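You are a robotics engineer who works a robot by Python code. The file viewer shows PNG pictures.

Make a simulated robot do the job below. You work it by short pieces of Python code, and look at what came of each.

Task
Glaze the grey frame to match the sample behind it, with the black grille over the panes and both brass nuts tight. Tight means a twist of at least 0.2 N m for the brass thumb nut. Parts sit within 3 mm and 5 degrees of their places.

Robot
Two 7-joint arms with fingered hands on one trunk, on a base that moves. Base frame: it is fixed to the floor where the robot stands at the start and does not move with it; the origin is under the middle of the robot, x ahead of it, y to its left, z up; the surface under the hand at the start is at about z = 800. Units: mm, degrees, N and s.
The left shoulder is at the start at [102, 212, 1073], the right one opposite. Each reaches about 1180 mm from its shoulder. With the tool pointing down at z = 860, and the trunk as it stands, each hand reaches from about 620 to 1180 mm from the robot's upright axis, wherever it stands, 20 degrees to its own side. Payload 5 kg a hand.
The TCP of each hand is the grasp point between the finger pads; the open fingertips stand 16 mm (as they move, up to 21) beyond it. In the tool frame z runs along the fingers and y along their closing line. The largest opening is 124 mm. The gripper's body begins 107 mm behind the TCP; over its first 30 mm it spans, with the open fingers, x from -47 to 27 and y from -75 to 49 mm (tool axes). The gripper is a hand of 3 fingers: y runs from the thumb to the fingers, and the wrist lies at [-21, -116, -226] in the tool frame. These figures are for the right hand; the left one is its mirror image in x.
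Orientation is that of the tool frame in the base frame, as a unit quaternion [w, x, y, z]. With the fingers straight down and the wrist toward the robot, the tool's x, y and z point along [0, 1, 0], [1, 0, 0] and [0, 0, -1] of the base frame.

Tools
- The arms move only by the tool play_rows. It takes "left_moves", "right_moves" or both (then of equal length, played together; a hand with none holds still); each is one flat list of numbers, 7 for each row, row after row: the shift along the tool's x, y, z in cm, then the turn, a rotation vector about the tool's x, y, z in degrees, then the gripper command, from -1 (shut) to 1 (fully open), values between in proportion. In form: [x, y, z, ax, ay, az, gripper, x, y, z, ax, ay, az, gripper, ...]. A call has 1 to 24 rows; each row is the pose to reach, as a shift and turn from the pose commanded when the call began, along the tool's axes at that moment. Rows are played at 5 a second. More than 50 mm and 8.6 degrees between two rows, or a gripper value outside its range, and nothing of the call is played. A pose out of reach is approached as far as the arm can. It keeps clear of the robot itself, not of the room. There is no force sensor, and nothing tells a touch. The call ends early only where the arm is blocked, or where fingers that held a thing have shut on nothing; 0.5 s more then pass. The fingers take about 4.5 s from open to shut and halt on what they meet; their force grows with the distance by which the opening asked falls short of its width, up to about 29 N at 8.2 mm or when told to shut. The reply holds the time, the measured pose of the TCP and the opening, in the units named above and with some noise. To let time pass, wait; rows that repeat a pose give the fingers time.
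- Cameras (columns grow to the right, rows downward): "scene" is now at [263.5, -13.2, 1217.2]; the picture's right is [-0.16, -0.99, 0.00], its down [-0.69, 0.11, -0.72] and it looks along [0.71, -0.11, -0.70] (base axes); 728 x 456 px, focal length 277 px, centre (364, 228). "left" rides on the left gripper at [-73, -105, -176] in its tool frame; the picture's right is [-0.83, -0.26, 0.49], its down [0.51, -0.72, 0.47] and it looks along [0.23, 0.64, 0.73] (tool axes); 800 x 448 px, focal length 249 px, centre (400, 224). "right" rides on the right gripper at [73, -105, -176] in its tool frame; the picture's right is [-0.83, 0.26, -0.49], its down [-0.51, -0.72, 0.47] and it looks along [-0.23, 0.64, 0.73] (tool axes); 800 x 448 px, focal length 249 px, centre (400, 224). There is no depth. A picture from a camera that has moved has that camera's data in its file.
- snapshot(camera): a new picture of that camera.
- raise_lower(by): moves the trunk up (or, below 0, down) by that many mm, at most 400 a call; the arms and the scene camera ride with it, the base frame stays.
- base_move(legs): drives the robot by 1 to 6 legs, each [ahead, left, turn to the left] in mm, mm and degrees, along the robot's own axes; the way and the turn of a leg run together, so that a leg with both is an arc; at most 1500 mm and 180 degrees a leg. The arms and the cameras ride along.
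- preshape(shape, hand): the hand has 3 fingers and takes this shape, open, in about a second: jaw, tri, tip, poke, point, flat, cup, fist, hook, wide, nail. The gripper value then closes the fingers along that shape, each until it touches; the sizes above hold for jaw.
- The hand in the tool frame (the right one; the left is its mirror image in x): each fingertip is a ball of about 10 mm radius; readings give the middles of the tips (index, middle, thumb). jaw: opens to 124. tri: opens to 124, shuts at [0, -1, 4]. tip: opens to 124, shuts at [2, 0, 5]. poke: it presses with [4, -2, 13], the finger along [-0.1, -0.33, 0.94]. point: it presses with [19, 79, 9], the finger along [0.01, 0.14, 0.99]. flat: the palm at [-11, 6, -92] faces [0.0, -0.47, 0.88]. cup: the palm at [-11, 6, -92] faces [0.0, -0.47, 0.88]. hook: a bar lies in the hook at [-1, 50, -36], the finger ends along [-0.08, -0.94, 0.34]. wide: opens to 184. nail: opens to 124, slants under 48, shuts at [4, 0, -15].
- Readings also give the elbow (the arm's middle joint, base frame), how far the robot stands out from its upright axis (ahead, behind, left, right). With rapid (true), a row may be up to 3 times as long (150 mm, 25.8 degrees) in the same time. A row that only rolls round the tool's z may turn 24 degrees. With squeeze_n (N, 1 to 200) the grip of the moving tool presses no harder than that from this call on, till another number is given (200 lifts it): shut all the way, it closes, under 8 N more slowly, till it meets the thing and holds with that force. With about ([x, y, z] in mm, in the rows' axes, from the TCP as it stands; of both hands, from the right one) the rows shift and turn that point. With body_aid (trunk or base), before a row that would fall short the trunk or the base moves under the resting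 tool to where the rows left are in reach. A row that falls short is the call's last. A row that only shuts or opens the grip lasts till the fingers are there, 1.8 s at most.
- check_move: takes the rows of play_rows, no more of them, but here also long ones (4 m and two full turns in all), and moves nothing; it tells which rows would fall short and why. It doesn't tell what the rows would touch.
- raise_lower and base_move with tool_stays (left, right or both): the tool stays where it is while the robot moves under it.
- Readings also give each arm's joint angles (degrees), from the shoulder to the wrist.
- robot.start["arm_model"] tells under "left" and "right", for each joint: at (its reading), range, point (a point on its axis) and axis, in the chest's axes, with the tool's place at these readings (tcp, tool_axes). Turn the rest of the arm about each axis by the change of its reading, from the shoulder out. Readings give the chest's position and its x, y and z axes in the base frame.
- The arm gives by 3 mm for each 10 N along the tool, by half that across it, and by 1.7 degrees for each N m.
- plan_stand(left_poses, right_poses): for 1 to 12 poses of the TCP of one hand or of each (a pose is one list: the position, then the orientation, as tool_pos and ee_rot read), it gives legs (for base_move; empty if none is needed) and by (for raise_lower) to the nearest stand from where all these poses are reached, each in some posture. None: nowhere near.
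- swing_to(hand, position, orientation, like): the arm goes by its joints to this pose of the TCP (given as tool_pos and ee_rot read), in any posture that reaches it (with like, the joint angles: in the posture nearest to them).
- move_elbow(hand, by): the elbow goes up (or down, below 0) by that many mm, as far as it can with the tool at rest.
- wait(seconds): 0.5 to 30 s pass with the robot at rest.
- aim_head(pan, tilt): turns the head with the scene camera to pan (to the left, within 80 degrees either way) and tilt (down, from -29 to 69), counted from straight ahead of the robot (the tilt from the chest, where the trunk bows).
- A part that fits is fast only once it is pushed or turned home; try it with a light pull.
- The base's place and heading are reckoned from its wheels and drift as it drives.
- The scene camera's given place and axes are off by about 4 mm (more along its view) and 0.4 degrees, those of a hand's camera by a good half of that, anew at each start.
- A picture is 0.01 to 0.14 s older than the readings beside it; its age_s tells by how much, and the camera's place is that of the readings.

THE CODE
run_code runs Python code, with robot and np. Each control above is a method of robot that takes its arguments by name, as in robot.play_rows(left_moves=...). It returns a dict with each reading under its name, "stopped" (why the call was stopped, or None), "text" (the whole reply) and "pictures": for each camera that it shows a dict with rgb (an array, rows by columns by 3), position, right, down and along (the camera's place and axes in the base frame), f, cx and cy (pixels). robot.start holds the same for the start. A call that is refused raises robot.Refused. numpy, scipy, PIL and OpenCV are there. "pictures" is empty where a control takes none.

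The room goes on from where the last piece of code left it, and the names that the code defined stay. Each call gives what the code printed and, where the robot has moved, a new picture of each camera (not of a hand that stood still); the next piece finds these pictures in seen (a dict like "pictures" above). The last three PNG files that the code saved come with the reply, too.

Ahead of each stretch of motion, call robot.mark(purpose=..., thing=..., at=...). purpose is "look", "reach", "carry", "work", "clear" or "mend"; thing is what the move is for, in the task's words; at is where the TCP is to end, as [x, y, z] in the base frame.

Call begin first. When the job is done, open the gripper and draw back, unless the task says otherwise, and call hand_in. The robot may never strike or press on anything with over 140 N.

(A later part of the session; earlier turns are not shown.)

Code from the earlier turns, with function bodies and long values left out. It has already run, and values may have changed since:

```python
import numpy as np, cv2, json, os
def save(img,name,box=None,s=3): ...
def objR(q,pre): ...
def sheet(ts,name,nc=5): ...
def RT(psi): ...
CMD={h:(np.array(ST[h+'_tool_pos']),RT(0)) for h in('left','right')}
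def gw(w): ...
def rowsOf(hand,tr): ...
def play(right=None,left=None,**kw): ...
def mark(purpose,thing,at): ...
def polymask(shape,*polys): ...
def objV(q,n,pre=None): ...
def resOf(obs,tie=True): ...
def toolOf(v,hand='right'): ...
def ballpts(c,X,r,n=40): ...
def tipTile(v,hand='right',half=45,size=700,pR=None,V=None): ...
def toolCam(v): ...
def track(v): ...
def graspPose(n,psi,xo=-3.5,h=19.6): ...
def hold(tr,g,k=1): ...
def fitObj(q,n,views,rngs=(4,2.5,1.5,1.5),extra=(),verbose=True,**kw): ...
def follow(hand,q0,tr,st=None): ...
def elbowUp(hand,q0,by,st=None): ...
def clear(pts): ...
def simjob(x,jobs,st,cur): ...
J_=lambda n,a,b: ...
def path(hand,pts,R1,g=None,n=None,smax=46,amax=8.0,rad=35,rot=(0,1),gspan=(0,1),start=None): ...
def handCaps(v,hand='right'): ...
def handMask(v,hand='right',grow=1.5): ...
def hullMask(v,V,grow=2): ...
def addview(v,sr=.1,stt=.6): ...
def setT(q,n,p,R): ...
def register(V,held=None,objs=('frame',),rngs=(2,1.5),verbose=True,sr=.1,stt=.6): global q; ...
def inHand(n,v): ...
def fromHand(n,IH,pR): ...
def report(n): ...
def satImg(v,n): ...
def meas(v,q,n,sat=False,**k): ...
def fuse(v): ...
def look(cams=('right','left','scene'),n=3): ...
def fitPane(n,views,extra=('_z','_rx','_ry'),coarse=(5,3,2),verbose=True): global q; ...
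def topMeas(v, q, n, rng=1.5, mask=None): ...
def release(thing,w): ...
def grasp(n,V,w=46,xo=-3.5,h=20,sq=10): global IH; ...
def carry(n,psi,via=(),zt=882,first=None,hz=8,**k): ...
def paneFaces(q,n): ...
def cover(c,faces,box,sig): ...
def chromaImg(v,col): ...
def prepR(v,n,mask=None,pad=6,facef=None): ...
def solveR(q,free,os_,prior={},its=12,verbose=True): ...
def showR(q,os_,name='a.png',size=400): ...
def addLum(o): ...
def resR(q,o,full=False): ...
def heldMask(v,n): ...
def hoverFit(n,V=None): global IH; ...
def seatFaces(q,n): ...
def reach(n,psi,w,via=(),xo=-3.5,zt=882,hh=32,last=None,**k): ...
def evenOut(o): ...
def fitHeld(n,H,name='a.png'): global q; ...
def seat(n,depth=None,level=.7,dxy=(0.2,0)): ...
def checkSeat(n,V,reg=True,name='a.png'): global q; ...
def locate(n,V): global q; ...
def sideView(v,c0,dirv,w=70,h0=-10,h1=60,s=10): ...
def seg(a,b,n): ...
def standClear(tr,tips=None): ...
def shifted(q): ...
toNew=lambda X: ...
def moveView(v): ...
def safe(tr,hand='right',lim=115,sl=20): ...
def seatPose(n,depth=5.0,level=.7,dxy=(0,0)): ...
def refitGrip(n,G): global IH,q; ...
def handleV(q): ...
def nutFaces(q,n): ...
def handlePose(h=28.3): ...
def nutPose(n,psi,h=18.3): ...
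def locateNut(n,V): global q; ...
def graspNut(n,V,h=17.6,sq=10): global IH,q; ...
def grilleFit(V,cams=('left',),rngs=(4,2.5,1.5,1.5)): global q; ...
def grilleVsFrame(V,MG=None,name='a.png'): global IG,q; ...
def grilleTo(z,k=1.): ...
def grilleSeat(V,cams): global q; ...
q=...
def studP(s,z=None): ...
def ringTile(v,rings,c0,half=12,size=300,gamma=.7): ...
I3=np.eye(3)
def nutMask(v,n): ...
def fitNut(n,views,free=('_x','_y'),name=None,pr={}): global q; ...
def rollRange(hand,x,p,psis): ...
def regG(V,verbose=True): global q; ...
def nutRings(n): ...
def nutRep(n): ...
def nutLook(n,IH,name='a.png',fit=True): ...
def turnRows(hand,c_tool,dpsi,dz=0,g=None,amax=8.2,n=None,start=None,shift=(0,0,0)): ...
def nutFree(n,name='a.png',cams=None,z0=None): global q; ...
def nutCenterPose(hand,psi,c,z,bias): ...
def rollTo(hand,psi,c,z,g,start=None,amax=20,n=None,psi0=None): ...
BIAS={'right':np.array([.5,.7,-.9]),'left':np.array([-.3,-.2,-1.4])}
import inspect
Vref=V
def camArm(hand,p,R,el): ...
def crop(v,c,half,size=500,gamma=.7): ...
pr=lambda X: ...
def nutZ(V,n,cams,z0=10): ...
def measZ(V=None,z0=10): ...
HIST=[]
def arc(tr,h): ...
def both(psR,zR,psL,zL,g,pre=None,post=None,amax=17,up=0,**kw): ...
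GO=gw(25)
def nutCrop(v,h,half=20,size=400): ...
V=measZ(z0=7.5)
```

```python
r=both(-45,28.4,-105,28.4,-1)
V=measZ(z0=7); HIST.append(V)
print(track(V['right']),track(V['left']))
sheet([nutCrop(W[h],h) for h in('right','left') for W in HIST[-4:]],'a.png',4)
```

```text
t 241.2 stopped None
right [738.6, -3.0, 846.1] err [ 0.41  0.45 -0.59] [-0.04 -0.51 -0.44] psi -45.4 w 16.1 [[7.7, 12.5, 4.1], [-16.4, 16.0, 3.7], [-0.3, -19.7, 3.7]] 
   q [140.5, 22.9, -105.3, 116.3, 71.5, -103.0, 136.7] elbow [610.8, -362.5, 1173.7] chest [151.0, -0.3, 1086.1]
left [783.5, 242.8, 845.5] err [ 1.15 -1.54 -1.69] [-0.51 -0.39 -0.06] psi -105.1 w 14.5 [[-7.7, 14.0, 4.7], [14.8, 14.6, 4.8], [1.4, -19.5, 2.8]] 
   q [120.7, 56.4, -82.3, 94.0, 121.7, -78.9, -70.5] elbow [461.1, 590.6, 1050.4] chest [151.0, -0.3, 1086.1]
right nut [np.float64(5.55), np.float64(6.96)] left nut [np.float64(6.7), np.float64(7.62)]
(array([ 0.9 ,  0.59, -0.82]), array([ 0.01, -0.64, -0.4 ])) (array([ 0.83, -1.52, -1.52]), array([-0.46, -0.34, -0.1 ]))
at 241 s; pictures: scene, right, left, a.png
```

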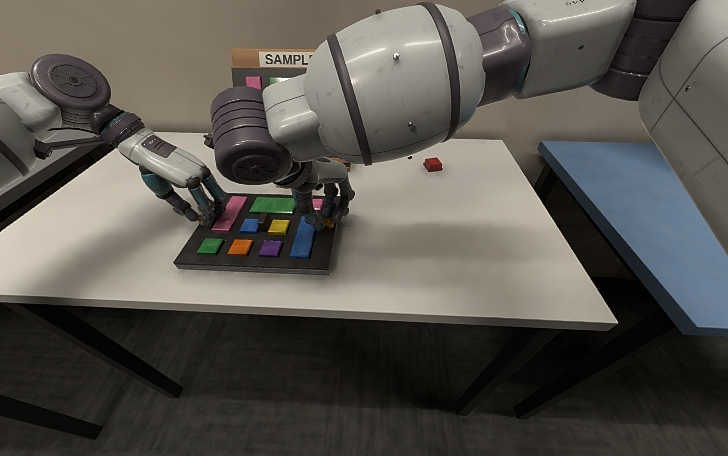

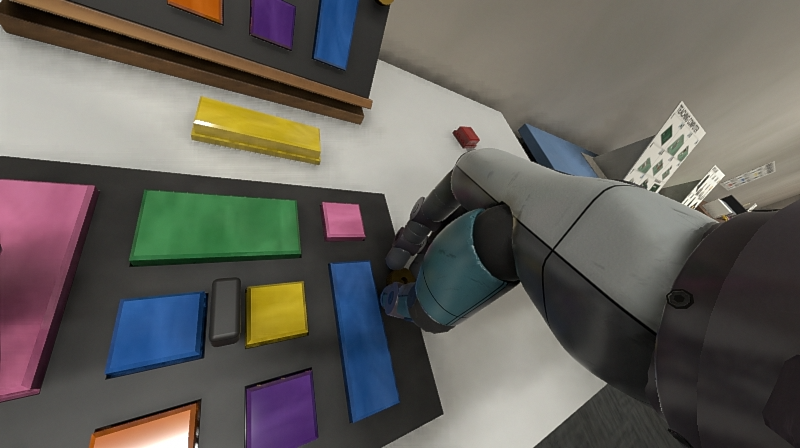

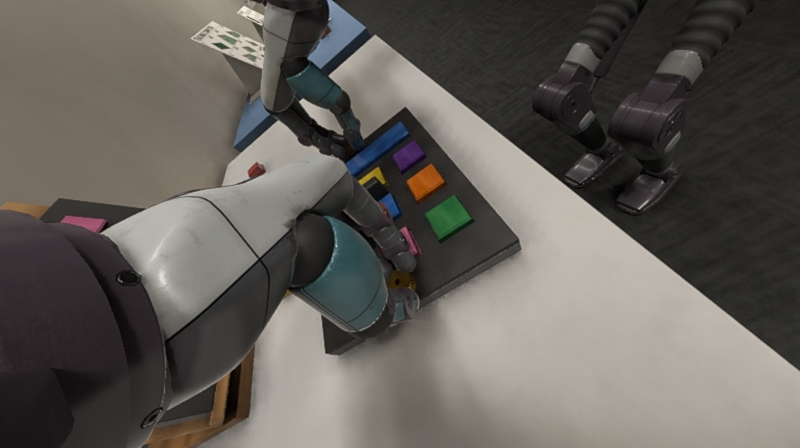

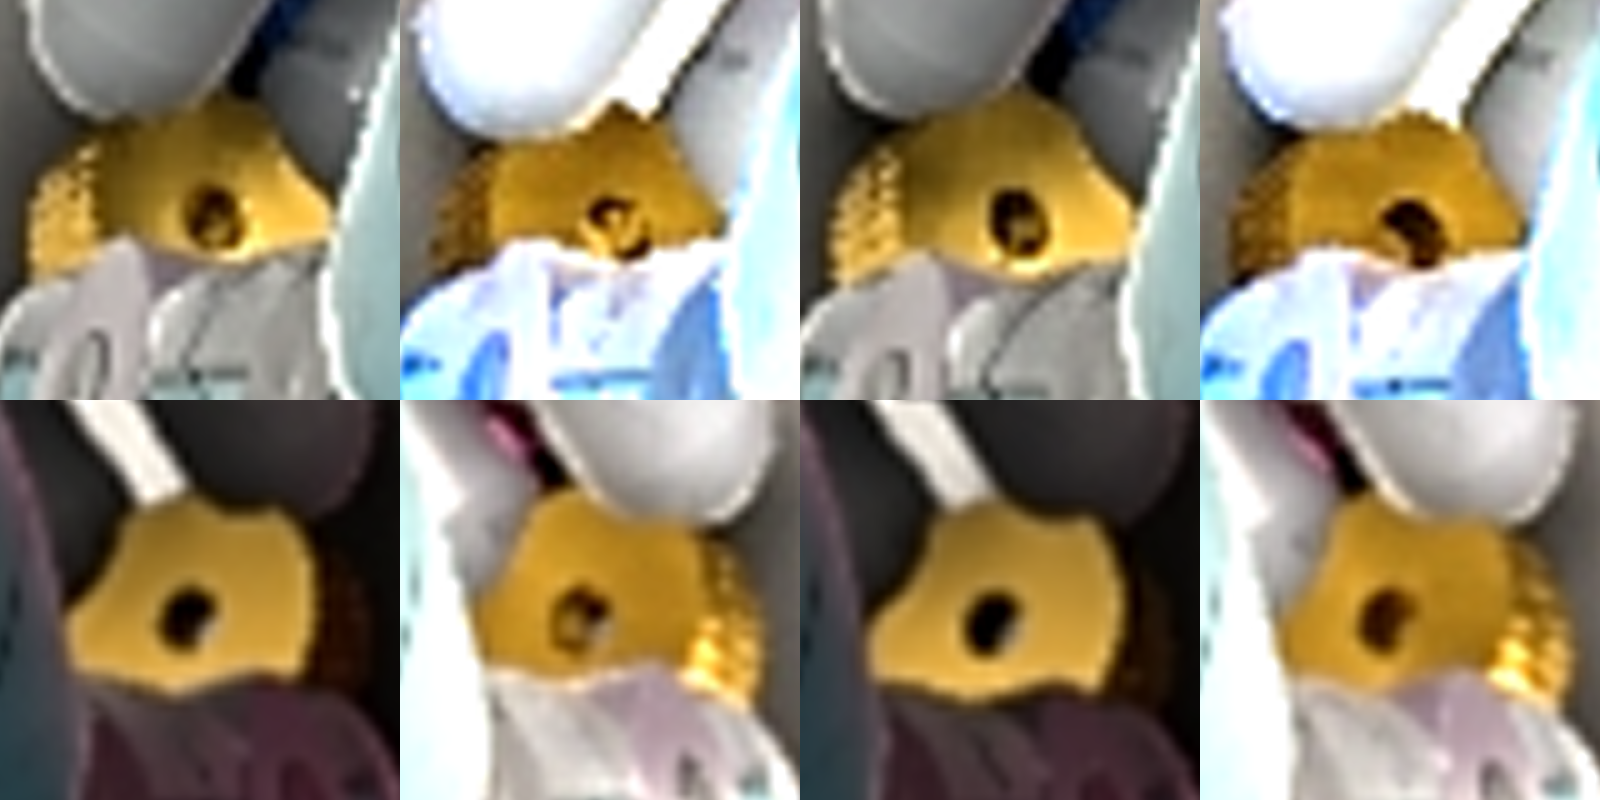

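```python
r=both(122,28.4,40,28.4,GO,pre=GO,post=-1,up=1.8)
V=measZ(z0=7); HIST.append(V)
```

```text
t 246.6 stopped None
right [730.3, -8.7, 846.0] err [-0.48  1.4  -0.69] [ 0.09 -0.33 -0.31] psi 121.7 w 15.3 [[9.0, 14.5, 4.0], [-14.1, 17.8, 5.3], [-0.2, -19.4, 3.5]] 
   q [127.1, 37.0, -90.5, 99.1, 123.1, -71.8, -65.3] elbow [570.2, -472.7, 1071.9] chest [150.8, 0.2, 1083.4]
left [788.2, 239.2, 845.7] err [-1.89  0.46 -1.49] [ 0.01 -0.26 -0.05] psi 39.9 w 16.3 [[-9.1, 13.7, 3.9], [15.1, 15.3, 5.1], [1.4, -19.5, 2.8]] 
   q [126.9, 53.3, -90.1, 120.5, 54.0, -100.0, 103.9] elbow [482.4, 577.9, 1068.2] chest [150.8, 0.2, 1083.4]
right nut [np.float64(6.63), np.float64(7.56)] left nut [np.float64(6.68), np.float64(7.46)]
at 247 s; pictures: scene, right, left
```

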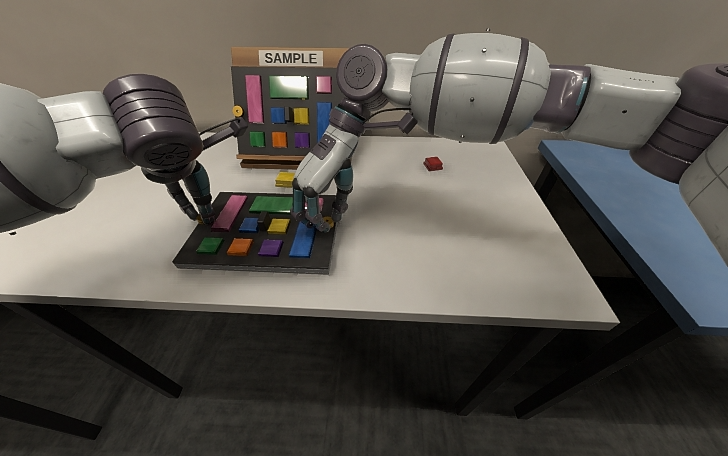

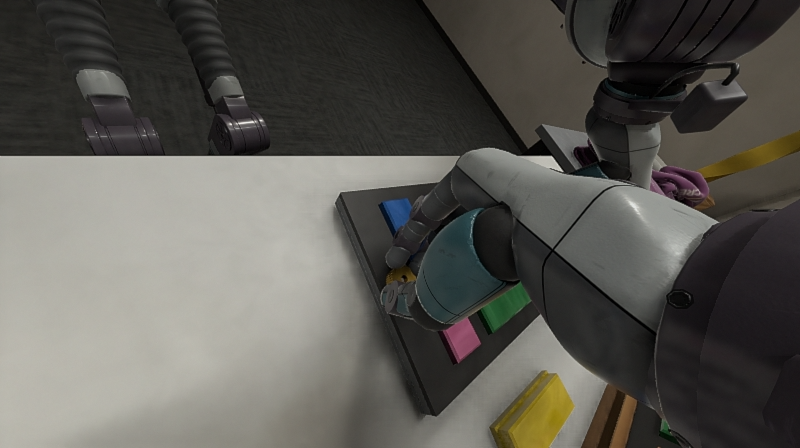

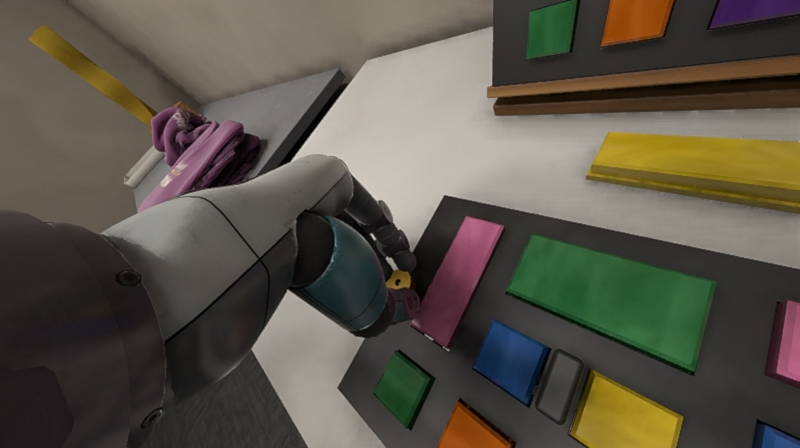

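```python
r=both(-45,28.2,-105,28.4,-1)
V=measZ(z0=6.5); HIST.append(V)
print(track(V['right']),track(V['left']))
sheet([nutCrop(W[h],h) for h in('right','left') for W in HIST[-4:]],'a.png',4)
```

```text
t 249.6 stopped None
right [737.7, -4.0, 849.4] err [-0.49 -0.55  2.91] [ 0.26 -0.63 -0.23] psi -45.2 w 13.0 [[8.2, 11.9, 3.9], [-16.4, 15.9, 4.2], [0.2, -18.3, 3.3]] 
   q [141.2, 23.0, -105.1, 116.5, 71.9, -102.8, 136.6] elbow [612.2, -367.1, 1174.8] chest [150.3, 0.1, 1083.2]
left [782.4, 244.1, 848.1] err [ 0.05 -0.24  0.91] [-0.29 -0.42 -0.06] psi -105.1 w 16.3 [[-8.9, 13.1, 4.1], [15.8, 14.8, 4.6], [2.7, -18.9, 1.6]] 
   q [122.5, 56.5, -83.9, 94.2, 122.4, -78.4, -70.5] elbow [461.5, 591.0, 1054.4] chest [150.3, 0.1, 1083.2]
right nut [np.float64(4.28), np.float64(6.5)] left nut [np.float64(6.18), np.float64(5.66)]
(array([-0.39, -0.1 ,  2.75]), array([ 0.31, -0.71, -0.22])) (array([-0.02, -0.53,  1.01]), array([-0.3 , -0.42, -0.04]))
at 250 s; pictures: scene, right, left, a.png
```

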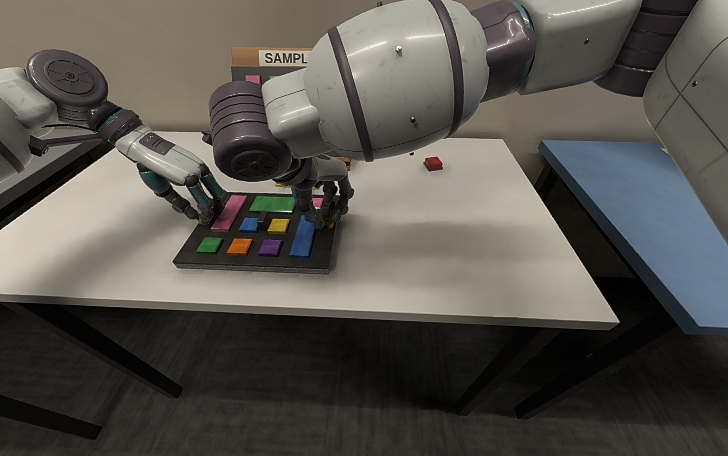

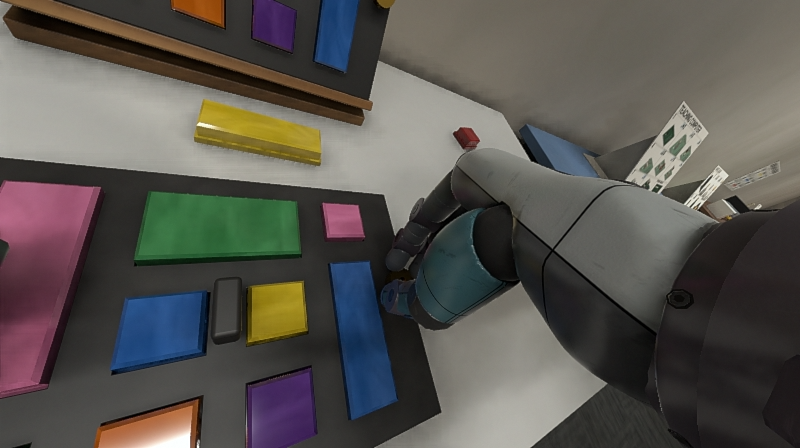

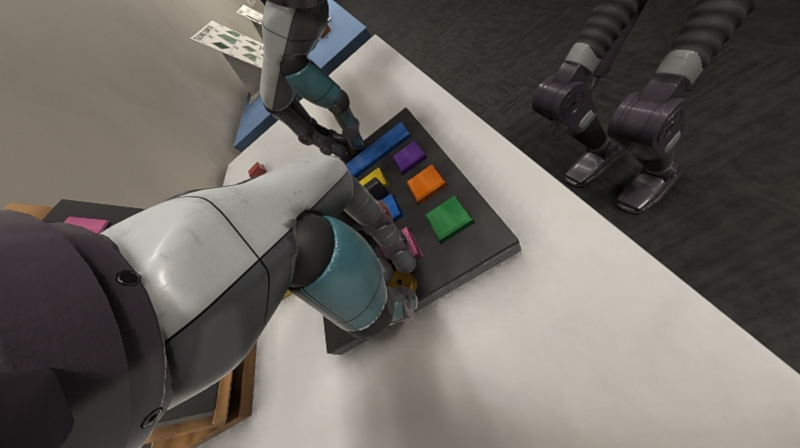

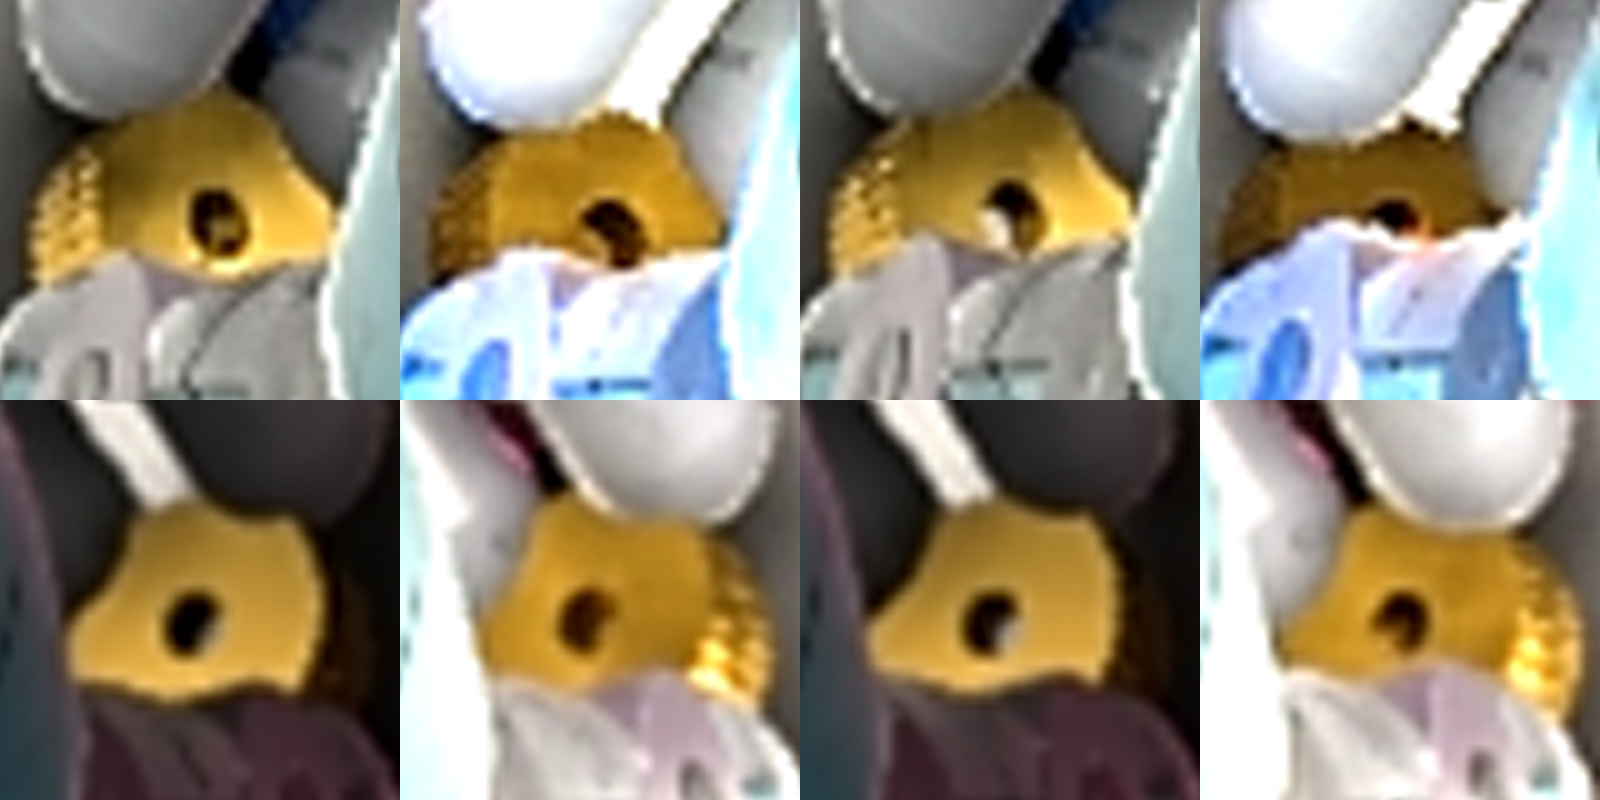

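```python
r=both(12,30.2,-52,30.2,GO,pre=GO,up=.5)
V=look(n=8); regG(V,True); VM=[V]
def midZ(V,z0=6):
    global q
    for n in('nut2','nut1'):
        s=1 if n=='nut1' else -1
        print(n,dict(zip(('right','left','scene'),nutZ(V,n,('right','left','scene'),z0))))
        setT(q,n,studP(s,z0),I3)
        fitNut(n,[V[c] for c in('right','left')],('_x','_y','_z'),None,{n+'_x':(q[n+'_x'],.3),n+'_y':(q[n+'_y'],.3)}); nutRep(n)
    sheet([ringTile(V[c],nutRings(n) if k else [],studP(s,13),half=hh,size=400,gamma=.55) for k in(0,1) for n,s,c,hh in(('nut2',-1,'right',24),('nut2',-1,'left',22),('nut1',1,'left',24),('nut1',1,'right',26))],'a.png',4)
midZ(Vref,10); midZ(V)
```

```text
t 252.3 stopped None
right [733.8, -2.5, 847.7] err [ 0.27 -0.13 -0.79] [ 0.03 -0.32  0.02] psi 12.0 w 25.0 [[8.4, 20.6, 5.1], [-16.2, 22.7, 4.5], [-0.2, -24.1, 4.0]] 
   q [143.1, 37.3, -107.9, 125.8, 57.5, -69.3, 85.8] elbow [554.4, -472.7, 1175.8] chest [151.1, 0.1, 1083.0]
left [782.7, 239.1, 848.2] err [-0.28 -0.82 -0.79] [-0.07 -0.15 -0.08] psi -52.1 w 25.1 [[-8.2, 22.7, 5.1], [16.2, 22.3, 5.6], [-0.2, -23.0, 3.4]] 
   q [126.1, 66.1, -88.9, 111.8, 94.6, -53.6, -8.1] elbow [394.7, 635.6, 1069.9] chest [151.1, 0.1, 1083.0]
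reg V94right [183, 191] [-0.03  0.07 -0.01 -1.24 -0.09  0.71] mad 0.07
reg V94left [144, 148] [-0.1  -0.1   0.08  0.05  0.97  0.33] mad 0.07
reg V94scene [29, 75] [-0.01  0.01 -0.01  0.02  0.06  0.01] mad 0.14
nut2 {'right': np.float64(9.7), 'left': np.float64(8.86), 'scene': None}
nut2_x=735.11±0.06, nut2_y=-4.66±0.07, nut2_z=827.22±0.07 rms 0.43
nut2 bottom off stud (a,b,z over frame) [-0.16  1.44  9.83] top [-0.16  1.44 24.83]
nut1 {'right': np.float64(10.68), 'left': np.float64(11.02), 'scene': np.float64(10.66)}
nut1_x=786.37±0.06, nut1_y=242.61±0.06, nut1_z=828.31±0.06 rms 0.44
nut1 bottom off stud (a,b,z over frame) [-0.43 -0.04 10.91] top [-0.43 -0.04 25.91]
nut2 {'right': np.float64(6.43), 'left': np.float64(5.59), 'scene': None}
nut2_x=735.12±0.06, nut2_y=-4.96±0.08, nut2_z=823.75±0.07 rms 0.43
nut2 bottom off stud (a,b,z over frame) [-0.08  1.14  6.36] top [-0.08  1.14 21.36]
nut1 {'right': np.float64(7.15), 'left': np.float64(7.99), 'scene': np.float64(7.44)}
nut1_x=786.52±0.06, nut1_y=242.43±0.06, nut1_z=824.80±0.06 rms 0.46
nut1 bottom off stud (a,b,z over frame) [-0.25 -0.18  7.41] top [-0.25 -0.18 22.41]
at 252 s; pictures: scene, right, left, a.png
```

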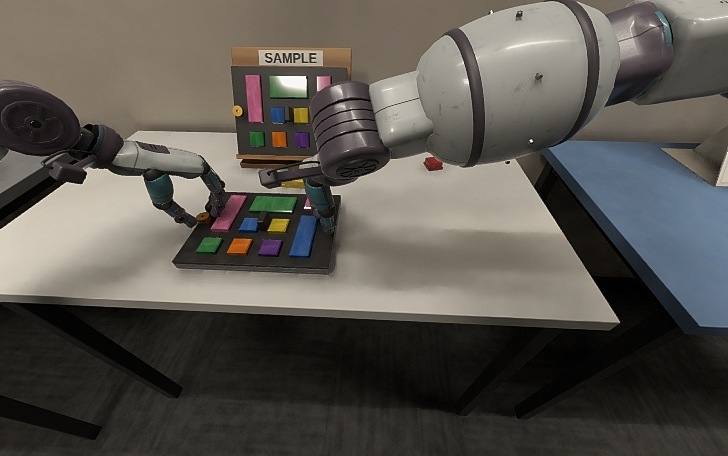

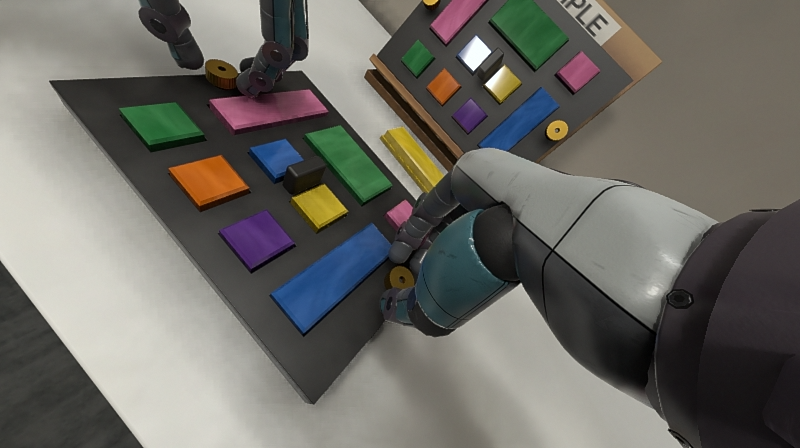

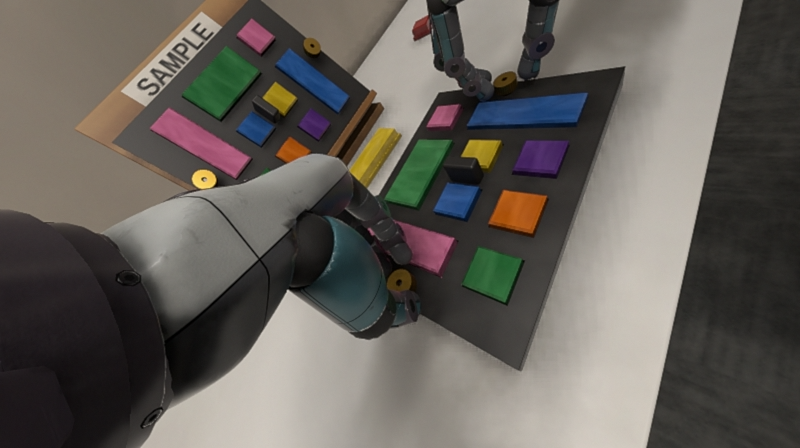

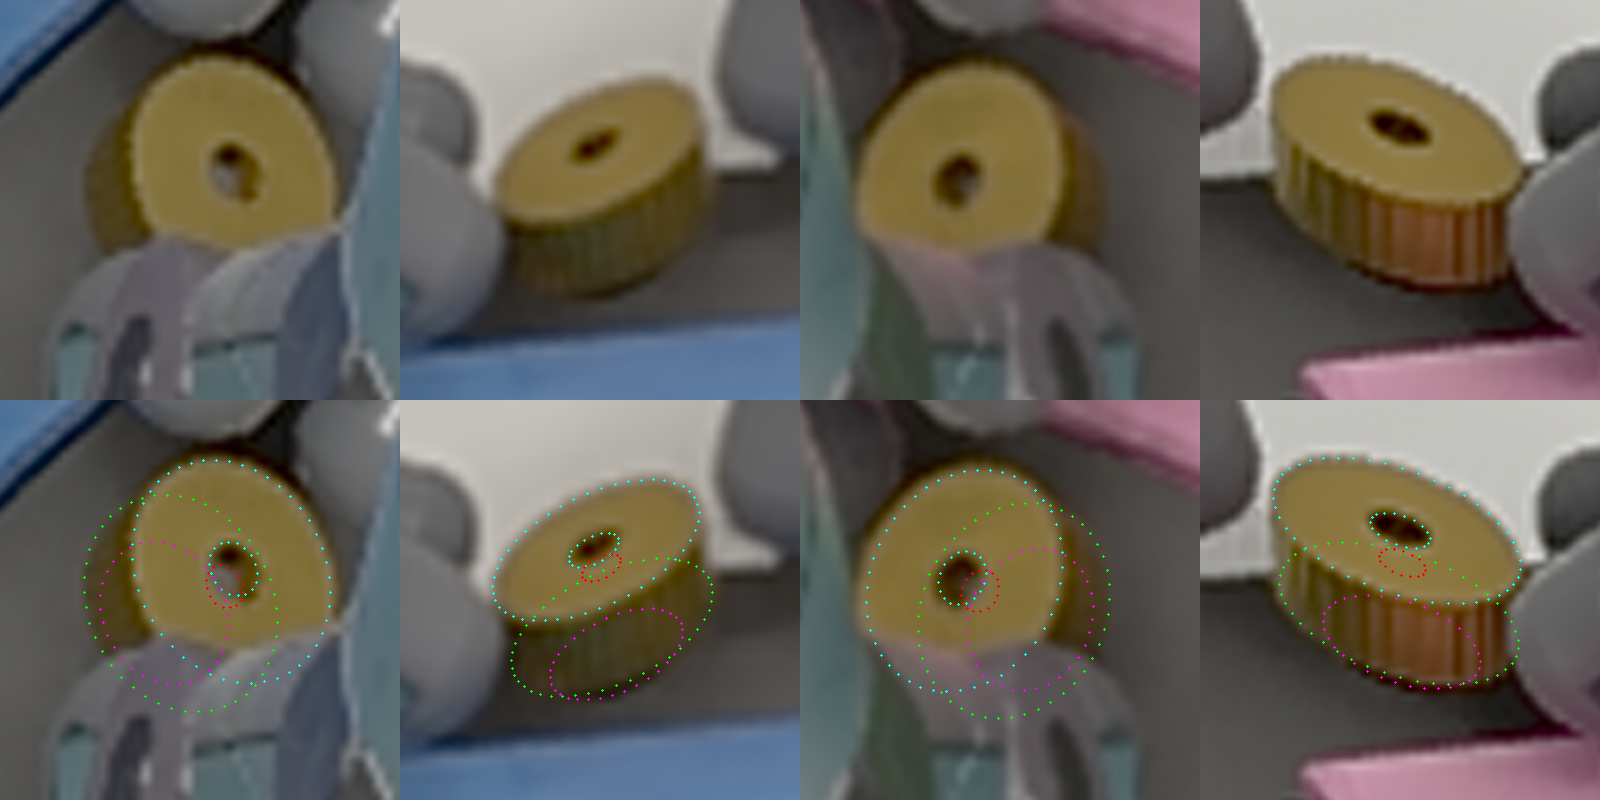

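```python
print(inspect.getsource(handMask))
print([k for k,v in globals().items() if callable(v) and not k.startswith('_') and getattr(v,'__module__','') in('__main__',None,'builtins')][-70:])
save((255*(V['left']['rgbf']/255)**.6).astype(np.uint8),'a.png',(420,20,560,130),9)
save((255*(V['right']['rgbf']/255)**.6).astype(np.uint8),'b.png',(140,0,320,130),8)
```

```text
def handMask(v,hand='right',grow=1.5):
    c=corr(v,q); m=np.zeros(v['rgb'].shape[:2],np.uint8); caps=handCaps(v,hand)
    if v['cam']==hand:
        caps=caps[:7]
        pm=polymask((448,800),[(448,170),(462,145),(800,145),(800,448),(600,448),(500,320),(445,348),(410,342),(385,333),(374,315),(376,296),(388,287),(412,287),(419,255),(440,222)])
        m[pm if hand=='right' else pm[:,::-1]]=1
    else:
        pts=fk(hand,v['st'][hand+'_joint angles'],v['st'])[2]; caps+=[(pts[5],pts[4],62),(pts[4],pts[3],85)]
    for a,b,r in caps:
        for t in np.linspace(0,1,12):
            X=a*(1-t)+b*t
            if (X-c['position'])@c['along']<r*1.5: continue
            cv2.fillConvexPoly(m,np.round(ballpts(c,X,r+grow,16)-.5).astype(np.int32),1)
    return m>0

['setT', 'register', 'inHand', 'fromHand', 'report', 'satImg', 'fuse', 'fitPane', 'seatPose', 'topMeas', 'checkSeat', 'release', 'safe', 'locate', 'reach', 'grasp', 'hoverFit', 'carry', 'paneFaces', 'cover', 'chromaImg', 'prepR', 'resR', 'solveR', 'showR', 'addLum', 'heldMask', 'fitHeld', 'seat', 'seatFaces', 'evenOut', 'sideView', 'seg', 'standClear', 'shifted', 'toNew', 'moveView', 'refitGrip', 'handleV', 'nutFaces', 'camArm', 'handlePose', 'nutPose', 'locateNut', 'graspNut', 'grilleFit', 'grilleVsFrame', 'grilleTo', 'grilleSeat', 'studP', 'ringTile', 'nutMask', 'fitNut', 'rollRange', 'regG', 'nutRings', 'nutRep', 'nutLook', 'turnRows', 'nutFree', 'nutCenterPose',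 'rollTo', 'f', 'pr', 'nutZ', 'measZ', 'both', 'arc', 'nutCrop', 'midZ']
at 252 s; pictures: a.png, b.png
```

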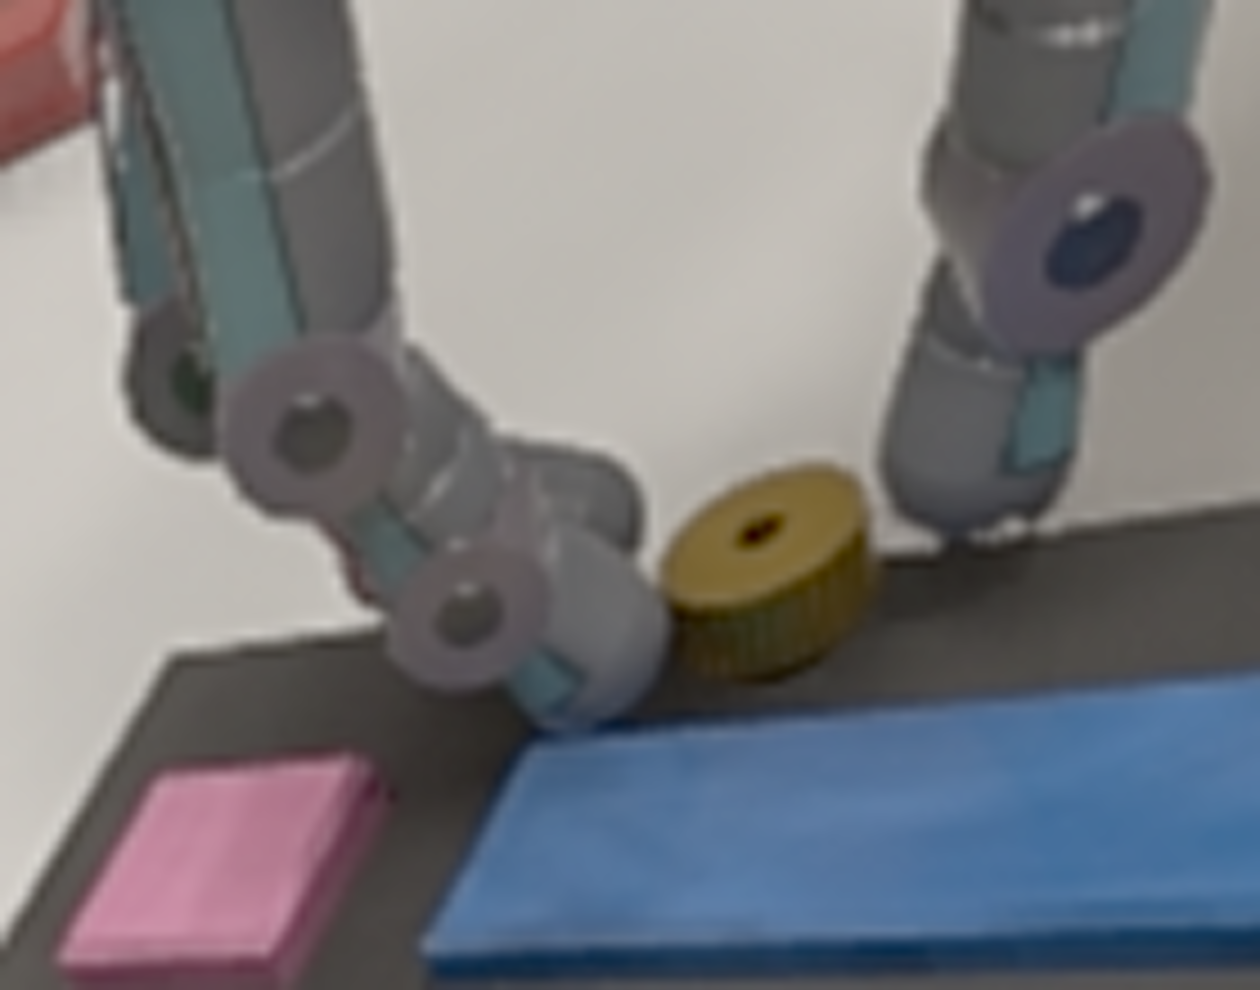

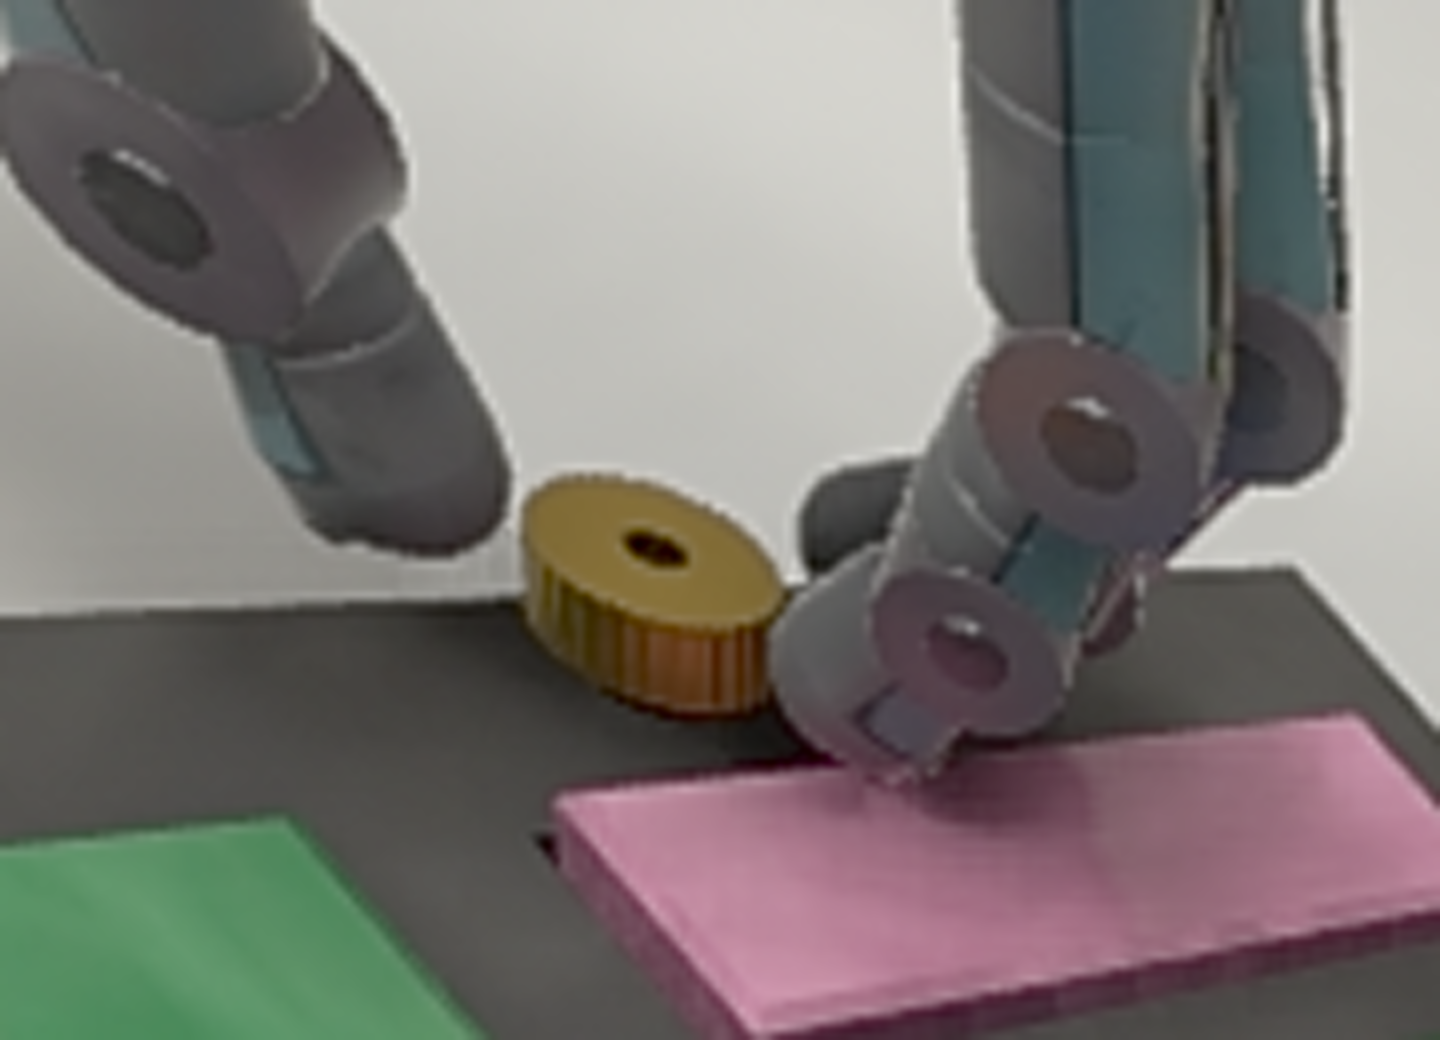

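```python
def paneGap(hand,psi,cx,z,openw=None):
    # returns smallest gap of distal phalanges (r 10.5/11.5) to the long pane by this hand's stud
    m=1 if hand=='right' else -1; s=-m; R=RT(psi); cx=abs(cx)*-1 if cx*m<=0 else abs(cx); T=[]
    for x,sg,zz,r in((8.7,1,4.6,10.5),(-15.8,1,4.8,10.5),(0,-1,3.2,12)):
        y=sg*np.sqrt(21.0**2-(x-cx)**2) if openw is None else sg*(openw/2+(9 if sg>0 else 11))
        t=np.array([m*(x-cx),y,zz]); T+=[(t+u*np.array([0,sg*(14 if sg>0 else 20),-17]),r) for u in(0,.3,.6,1)]
    RF=objR(q,'frame'); g=[]
    for t,r in T:
        w=RF.T@(R@t); a=w[0]*m; b=w[1]*m; h=z+w[2]
        d=min(np.linalg.norm([max(0,a-24.75+c),max(0,22.25+c-b),max(0,h-12-c)]) for c in(0,1,2)); g.append(d-r)
    return min(g)
for z in (24,25,26):
  for cx in (-5,-2,0):
    ok=[ps for ps in range(-100,40,2) if paneGap('right',ps,cx,z)>0.3]; oo=[ps for ps in range(-100,40,2) if paneGap('right',ps,cx,z,27)>0.3]
    okl=[ps for ps in range(-60,80,2) if paneGap('left',ps,-cx,z)>0.3]
    print(z,cx,(ok[0],ok[-1]) if ok else None,(oo[0],oo[-1]) if oo else None,'left',(okl[0],okl[-1]) if okl else None)
```

```text
24 -5 (-38, -10) (-32, -12) left (-14, 14)
24 -2 (-46, 0) (-40, -2) left (-24, 22)
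24 0 (-52, 6) (-44, 2) left (-30, 28)
25 -5 (-42, -6) (-36, -8) left (-18, 18)
25 -2 (-50, 4) (-42, 0) left (-28, 26)
25 0 (-56, 10) (-48, 6) left (-34, 32)
26 -5 (-46, -2) (-38, -6) left (-22, 22)
26 -2 (-54, 8) (-46, 2) left (-32, 30)
26 0 (-58, 14) (-50, 8) left (-38, 36)
at 252 s; pictures: none, as the robot has not moved
```

```python
CR2=[-1.5,.3]; CL2=[1.5,.3]
def trk(h,n=6):
    v=look((h,),n)[h]; t=track(v); print(h,'track',t[0],t[1]); return v
v0=trk('right')
G3=gw(29)
p0,R0=CMD['right']; p1,R1=nutCenterPose('right',2,CR2,24.8,BIAS['right'])
tr=path('right',[p1],R1,G3,n=4,rot=(0,.7),gspan=(0,.25))
mark('reach','right brass nut',p1)
r=play(hold(tr,-1),squeeze_n=20)
v1=trk('right'); V=look(n=6); regG(V,False); VM.append(V)
save((255*(V['left']['rgbf']/255)**.6).astype(np.uint8),'a.png',(440,30,560,120),9)
save((255*(V['right']['rgbf']/255)**.6).astype(np.uint8),'b.png',(350,230,450,330),9)
```

```text
right track [ 0.12 -0.08 -1.05] [ 0.1  -0.36 -0.05]
t 255.1 stopped None
right [736.4, -5.8, 841.7] err [ 1.89 -0.09 -1.39] [ 0.01 -0.32 -0.06] psi 1.9 w 11.4 [[10.8, 14.0, 5.5], [-15.6, 10.8, 5.8], [0.3, -21.5, 3.2]] 
   q [142.6, 34.9, -108.0, 125.5, 57.0, -76.1, 95.9] elbow [566.8, -457.1, 1175.3] chest [151.3, -0.0, 1083.6]
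right track [ 1.84  0.13 -1.4 ] [ 0.02 -0.4  -0.09]
at 255 s; pictures: scene, right, a.png, b.png
```

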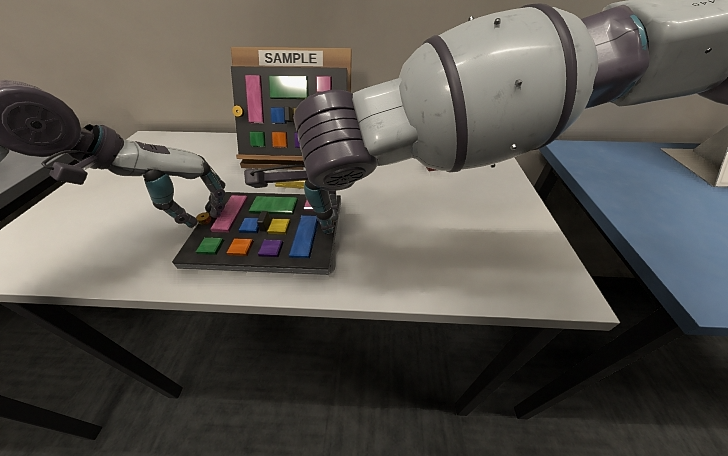

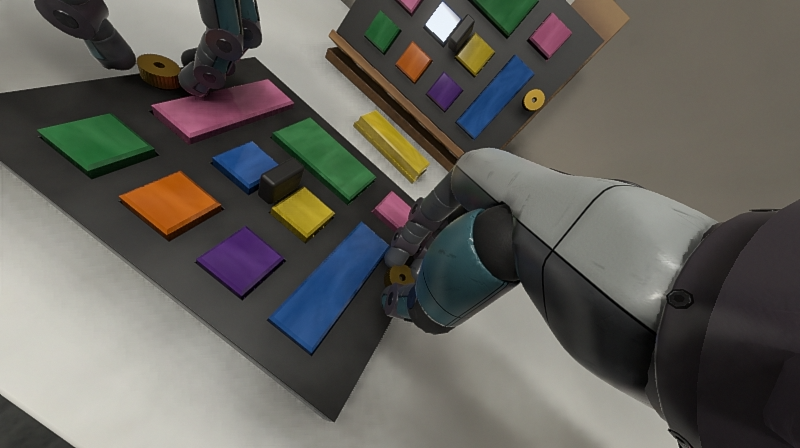

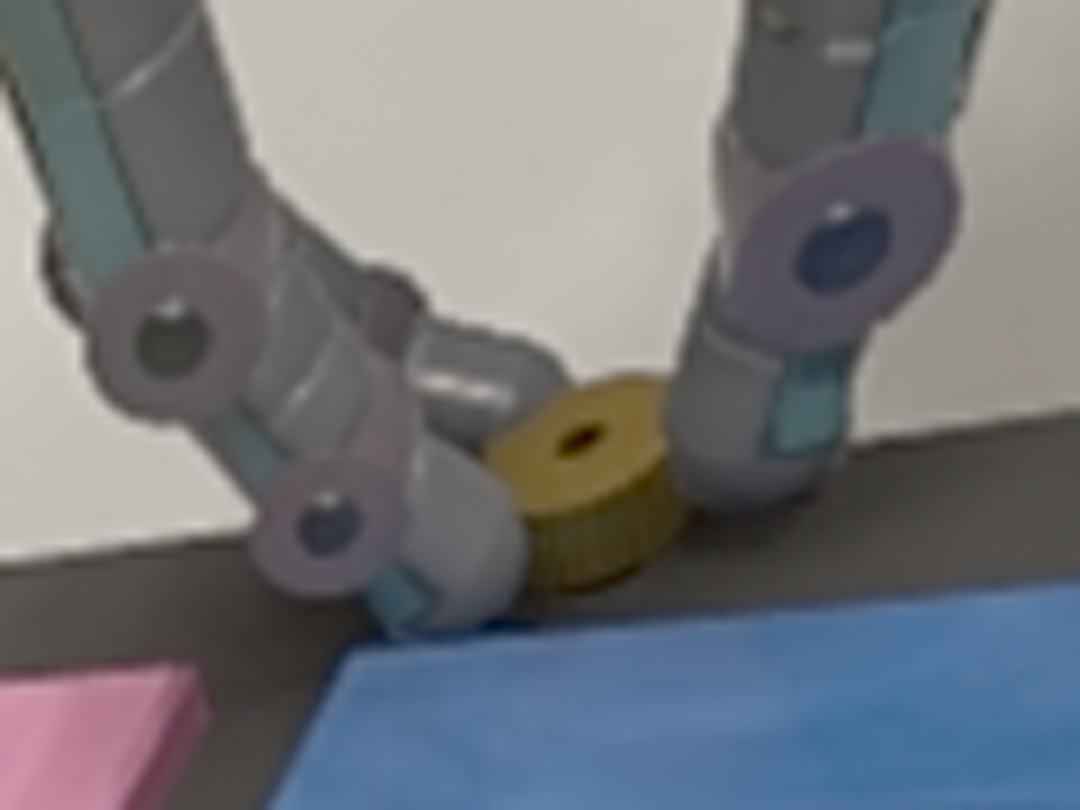

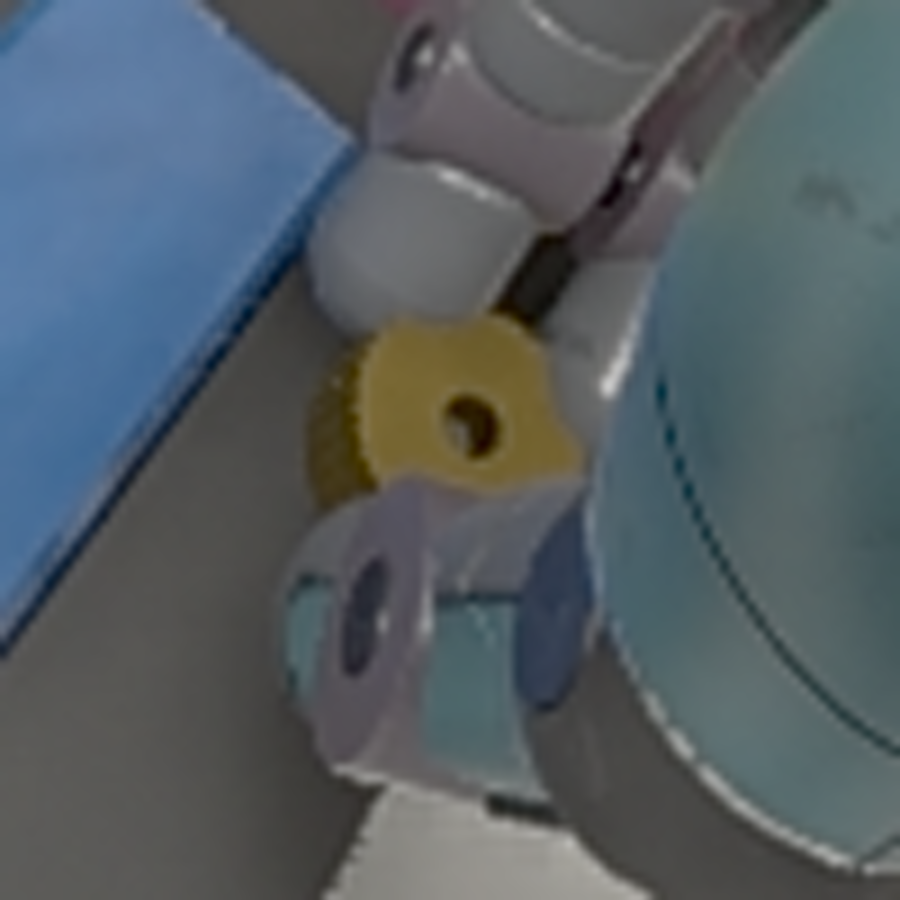

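```python
CR2=[-1.5,-.7]; CL2=[1.5,-.7]
tr=rollTo('right',-43,CR2,24.8,-1,amax=8)
mark('work','right brass nut',tr[-1][0])
r=play(tr)
v2=trk('right'); V=look(n=6); regG(V,True); VM.append(V)
save((255*(V['left']['rgbf']/255)**.6).astype(np.uint8),'a.png',(440,30,560,120),9)
save((255*(V['right']['rgbf']/255)**.5).astype(np.uint8),'b.png',(350,230,450,330),9)
```

```text
t 257.1 stopped None
right [736.8, -4.8, 841.7] err [ 0.4   1.78 -1.39] [ 0.08 -0.47  0.03] psi -43.0 w 10.8 [[9.3, 12.8, 4.9], [-16.4, 11.2, 5.4], [-2.3, -21.0, 3.2]] 
   q [141.0, 23.6, -106.0, 117.3, 70.6, -101.4, 134.9] elbow [607.3, -367.8, 1176.2] chest [150.2, 0.0, 1086.6]
right track [ 0.8   1.73 -1.58] [ 0.1  -0.44  0.02]
reg V99right [261, 0] [-0.02 -0.    0.03 -0.51  0.32  0.46] mad 0.11
reg V99left [149, 146] [-0.1  -0.14  0.11 -0.17  1.17  0.44] mad 0.08
reg V99scene [23, 73] [-0.01  0.01 -0.01  0.02  0.05  0.01] mad 0.13
at 257 s; pictures: scene, right, a.png, b.png
```

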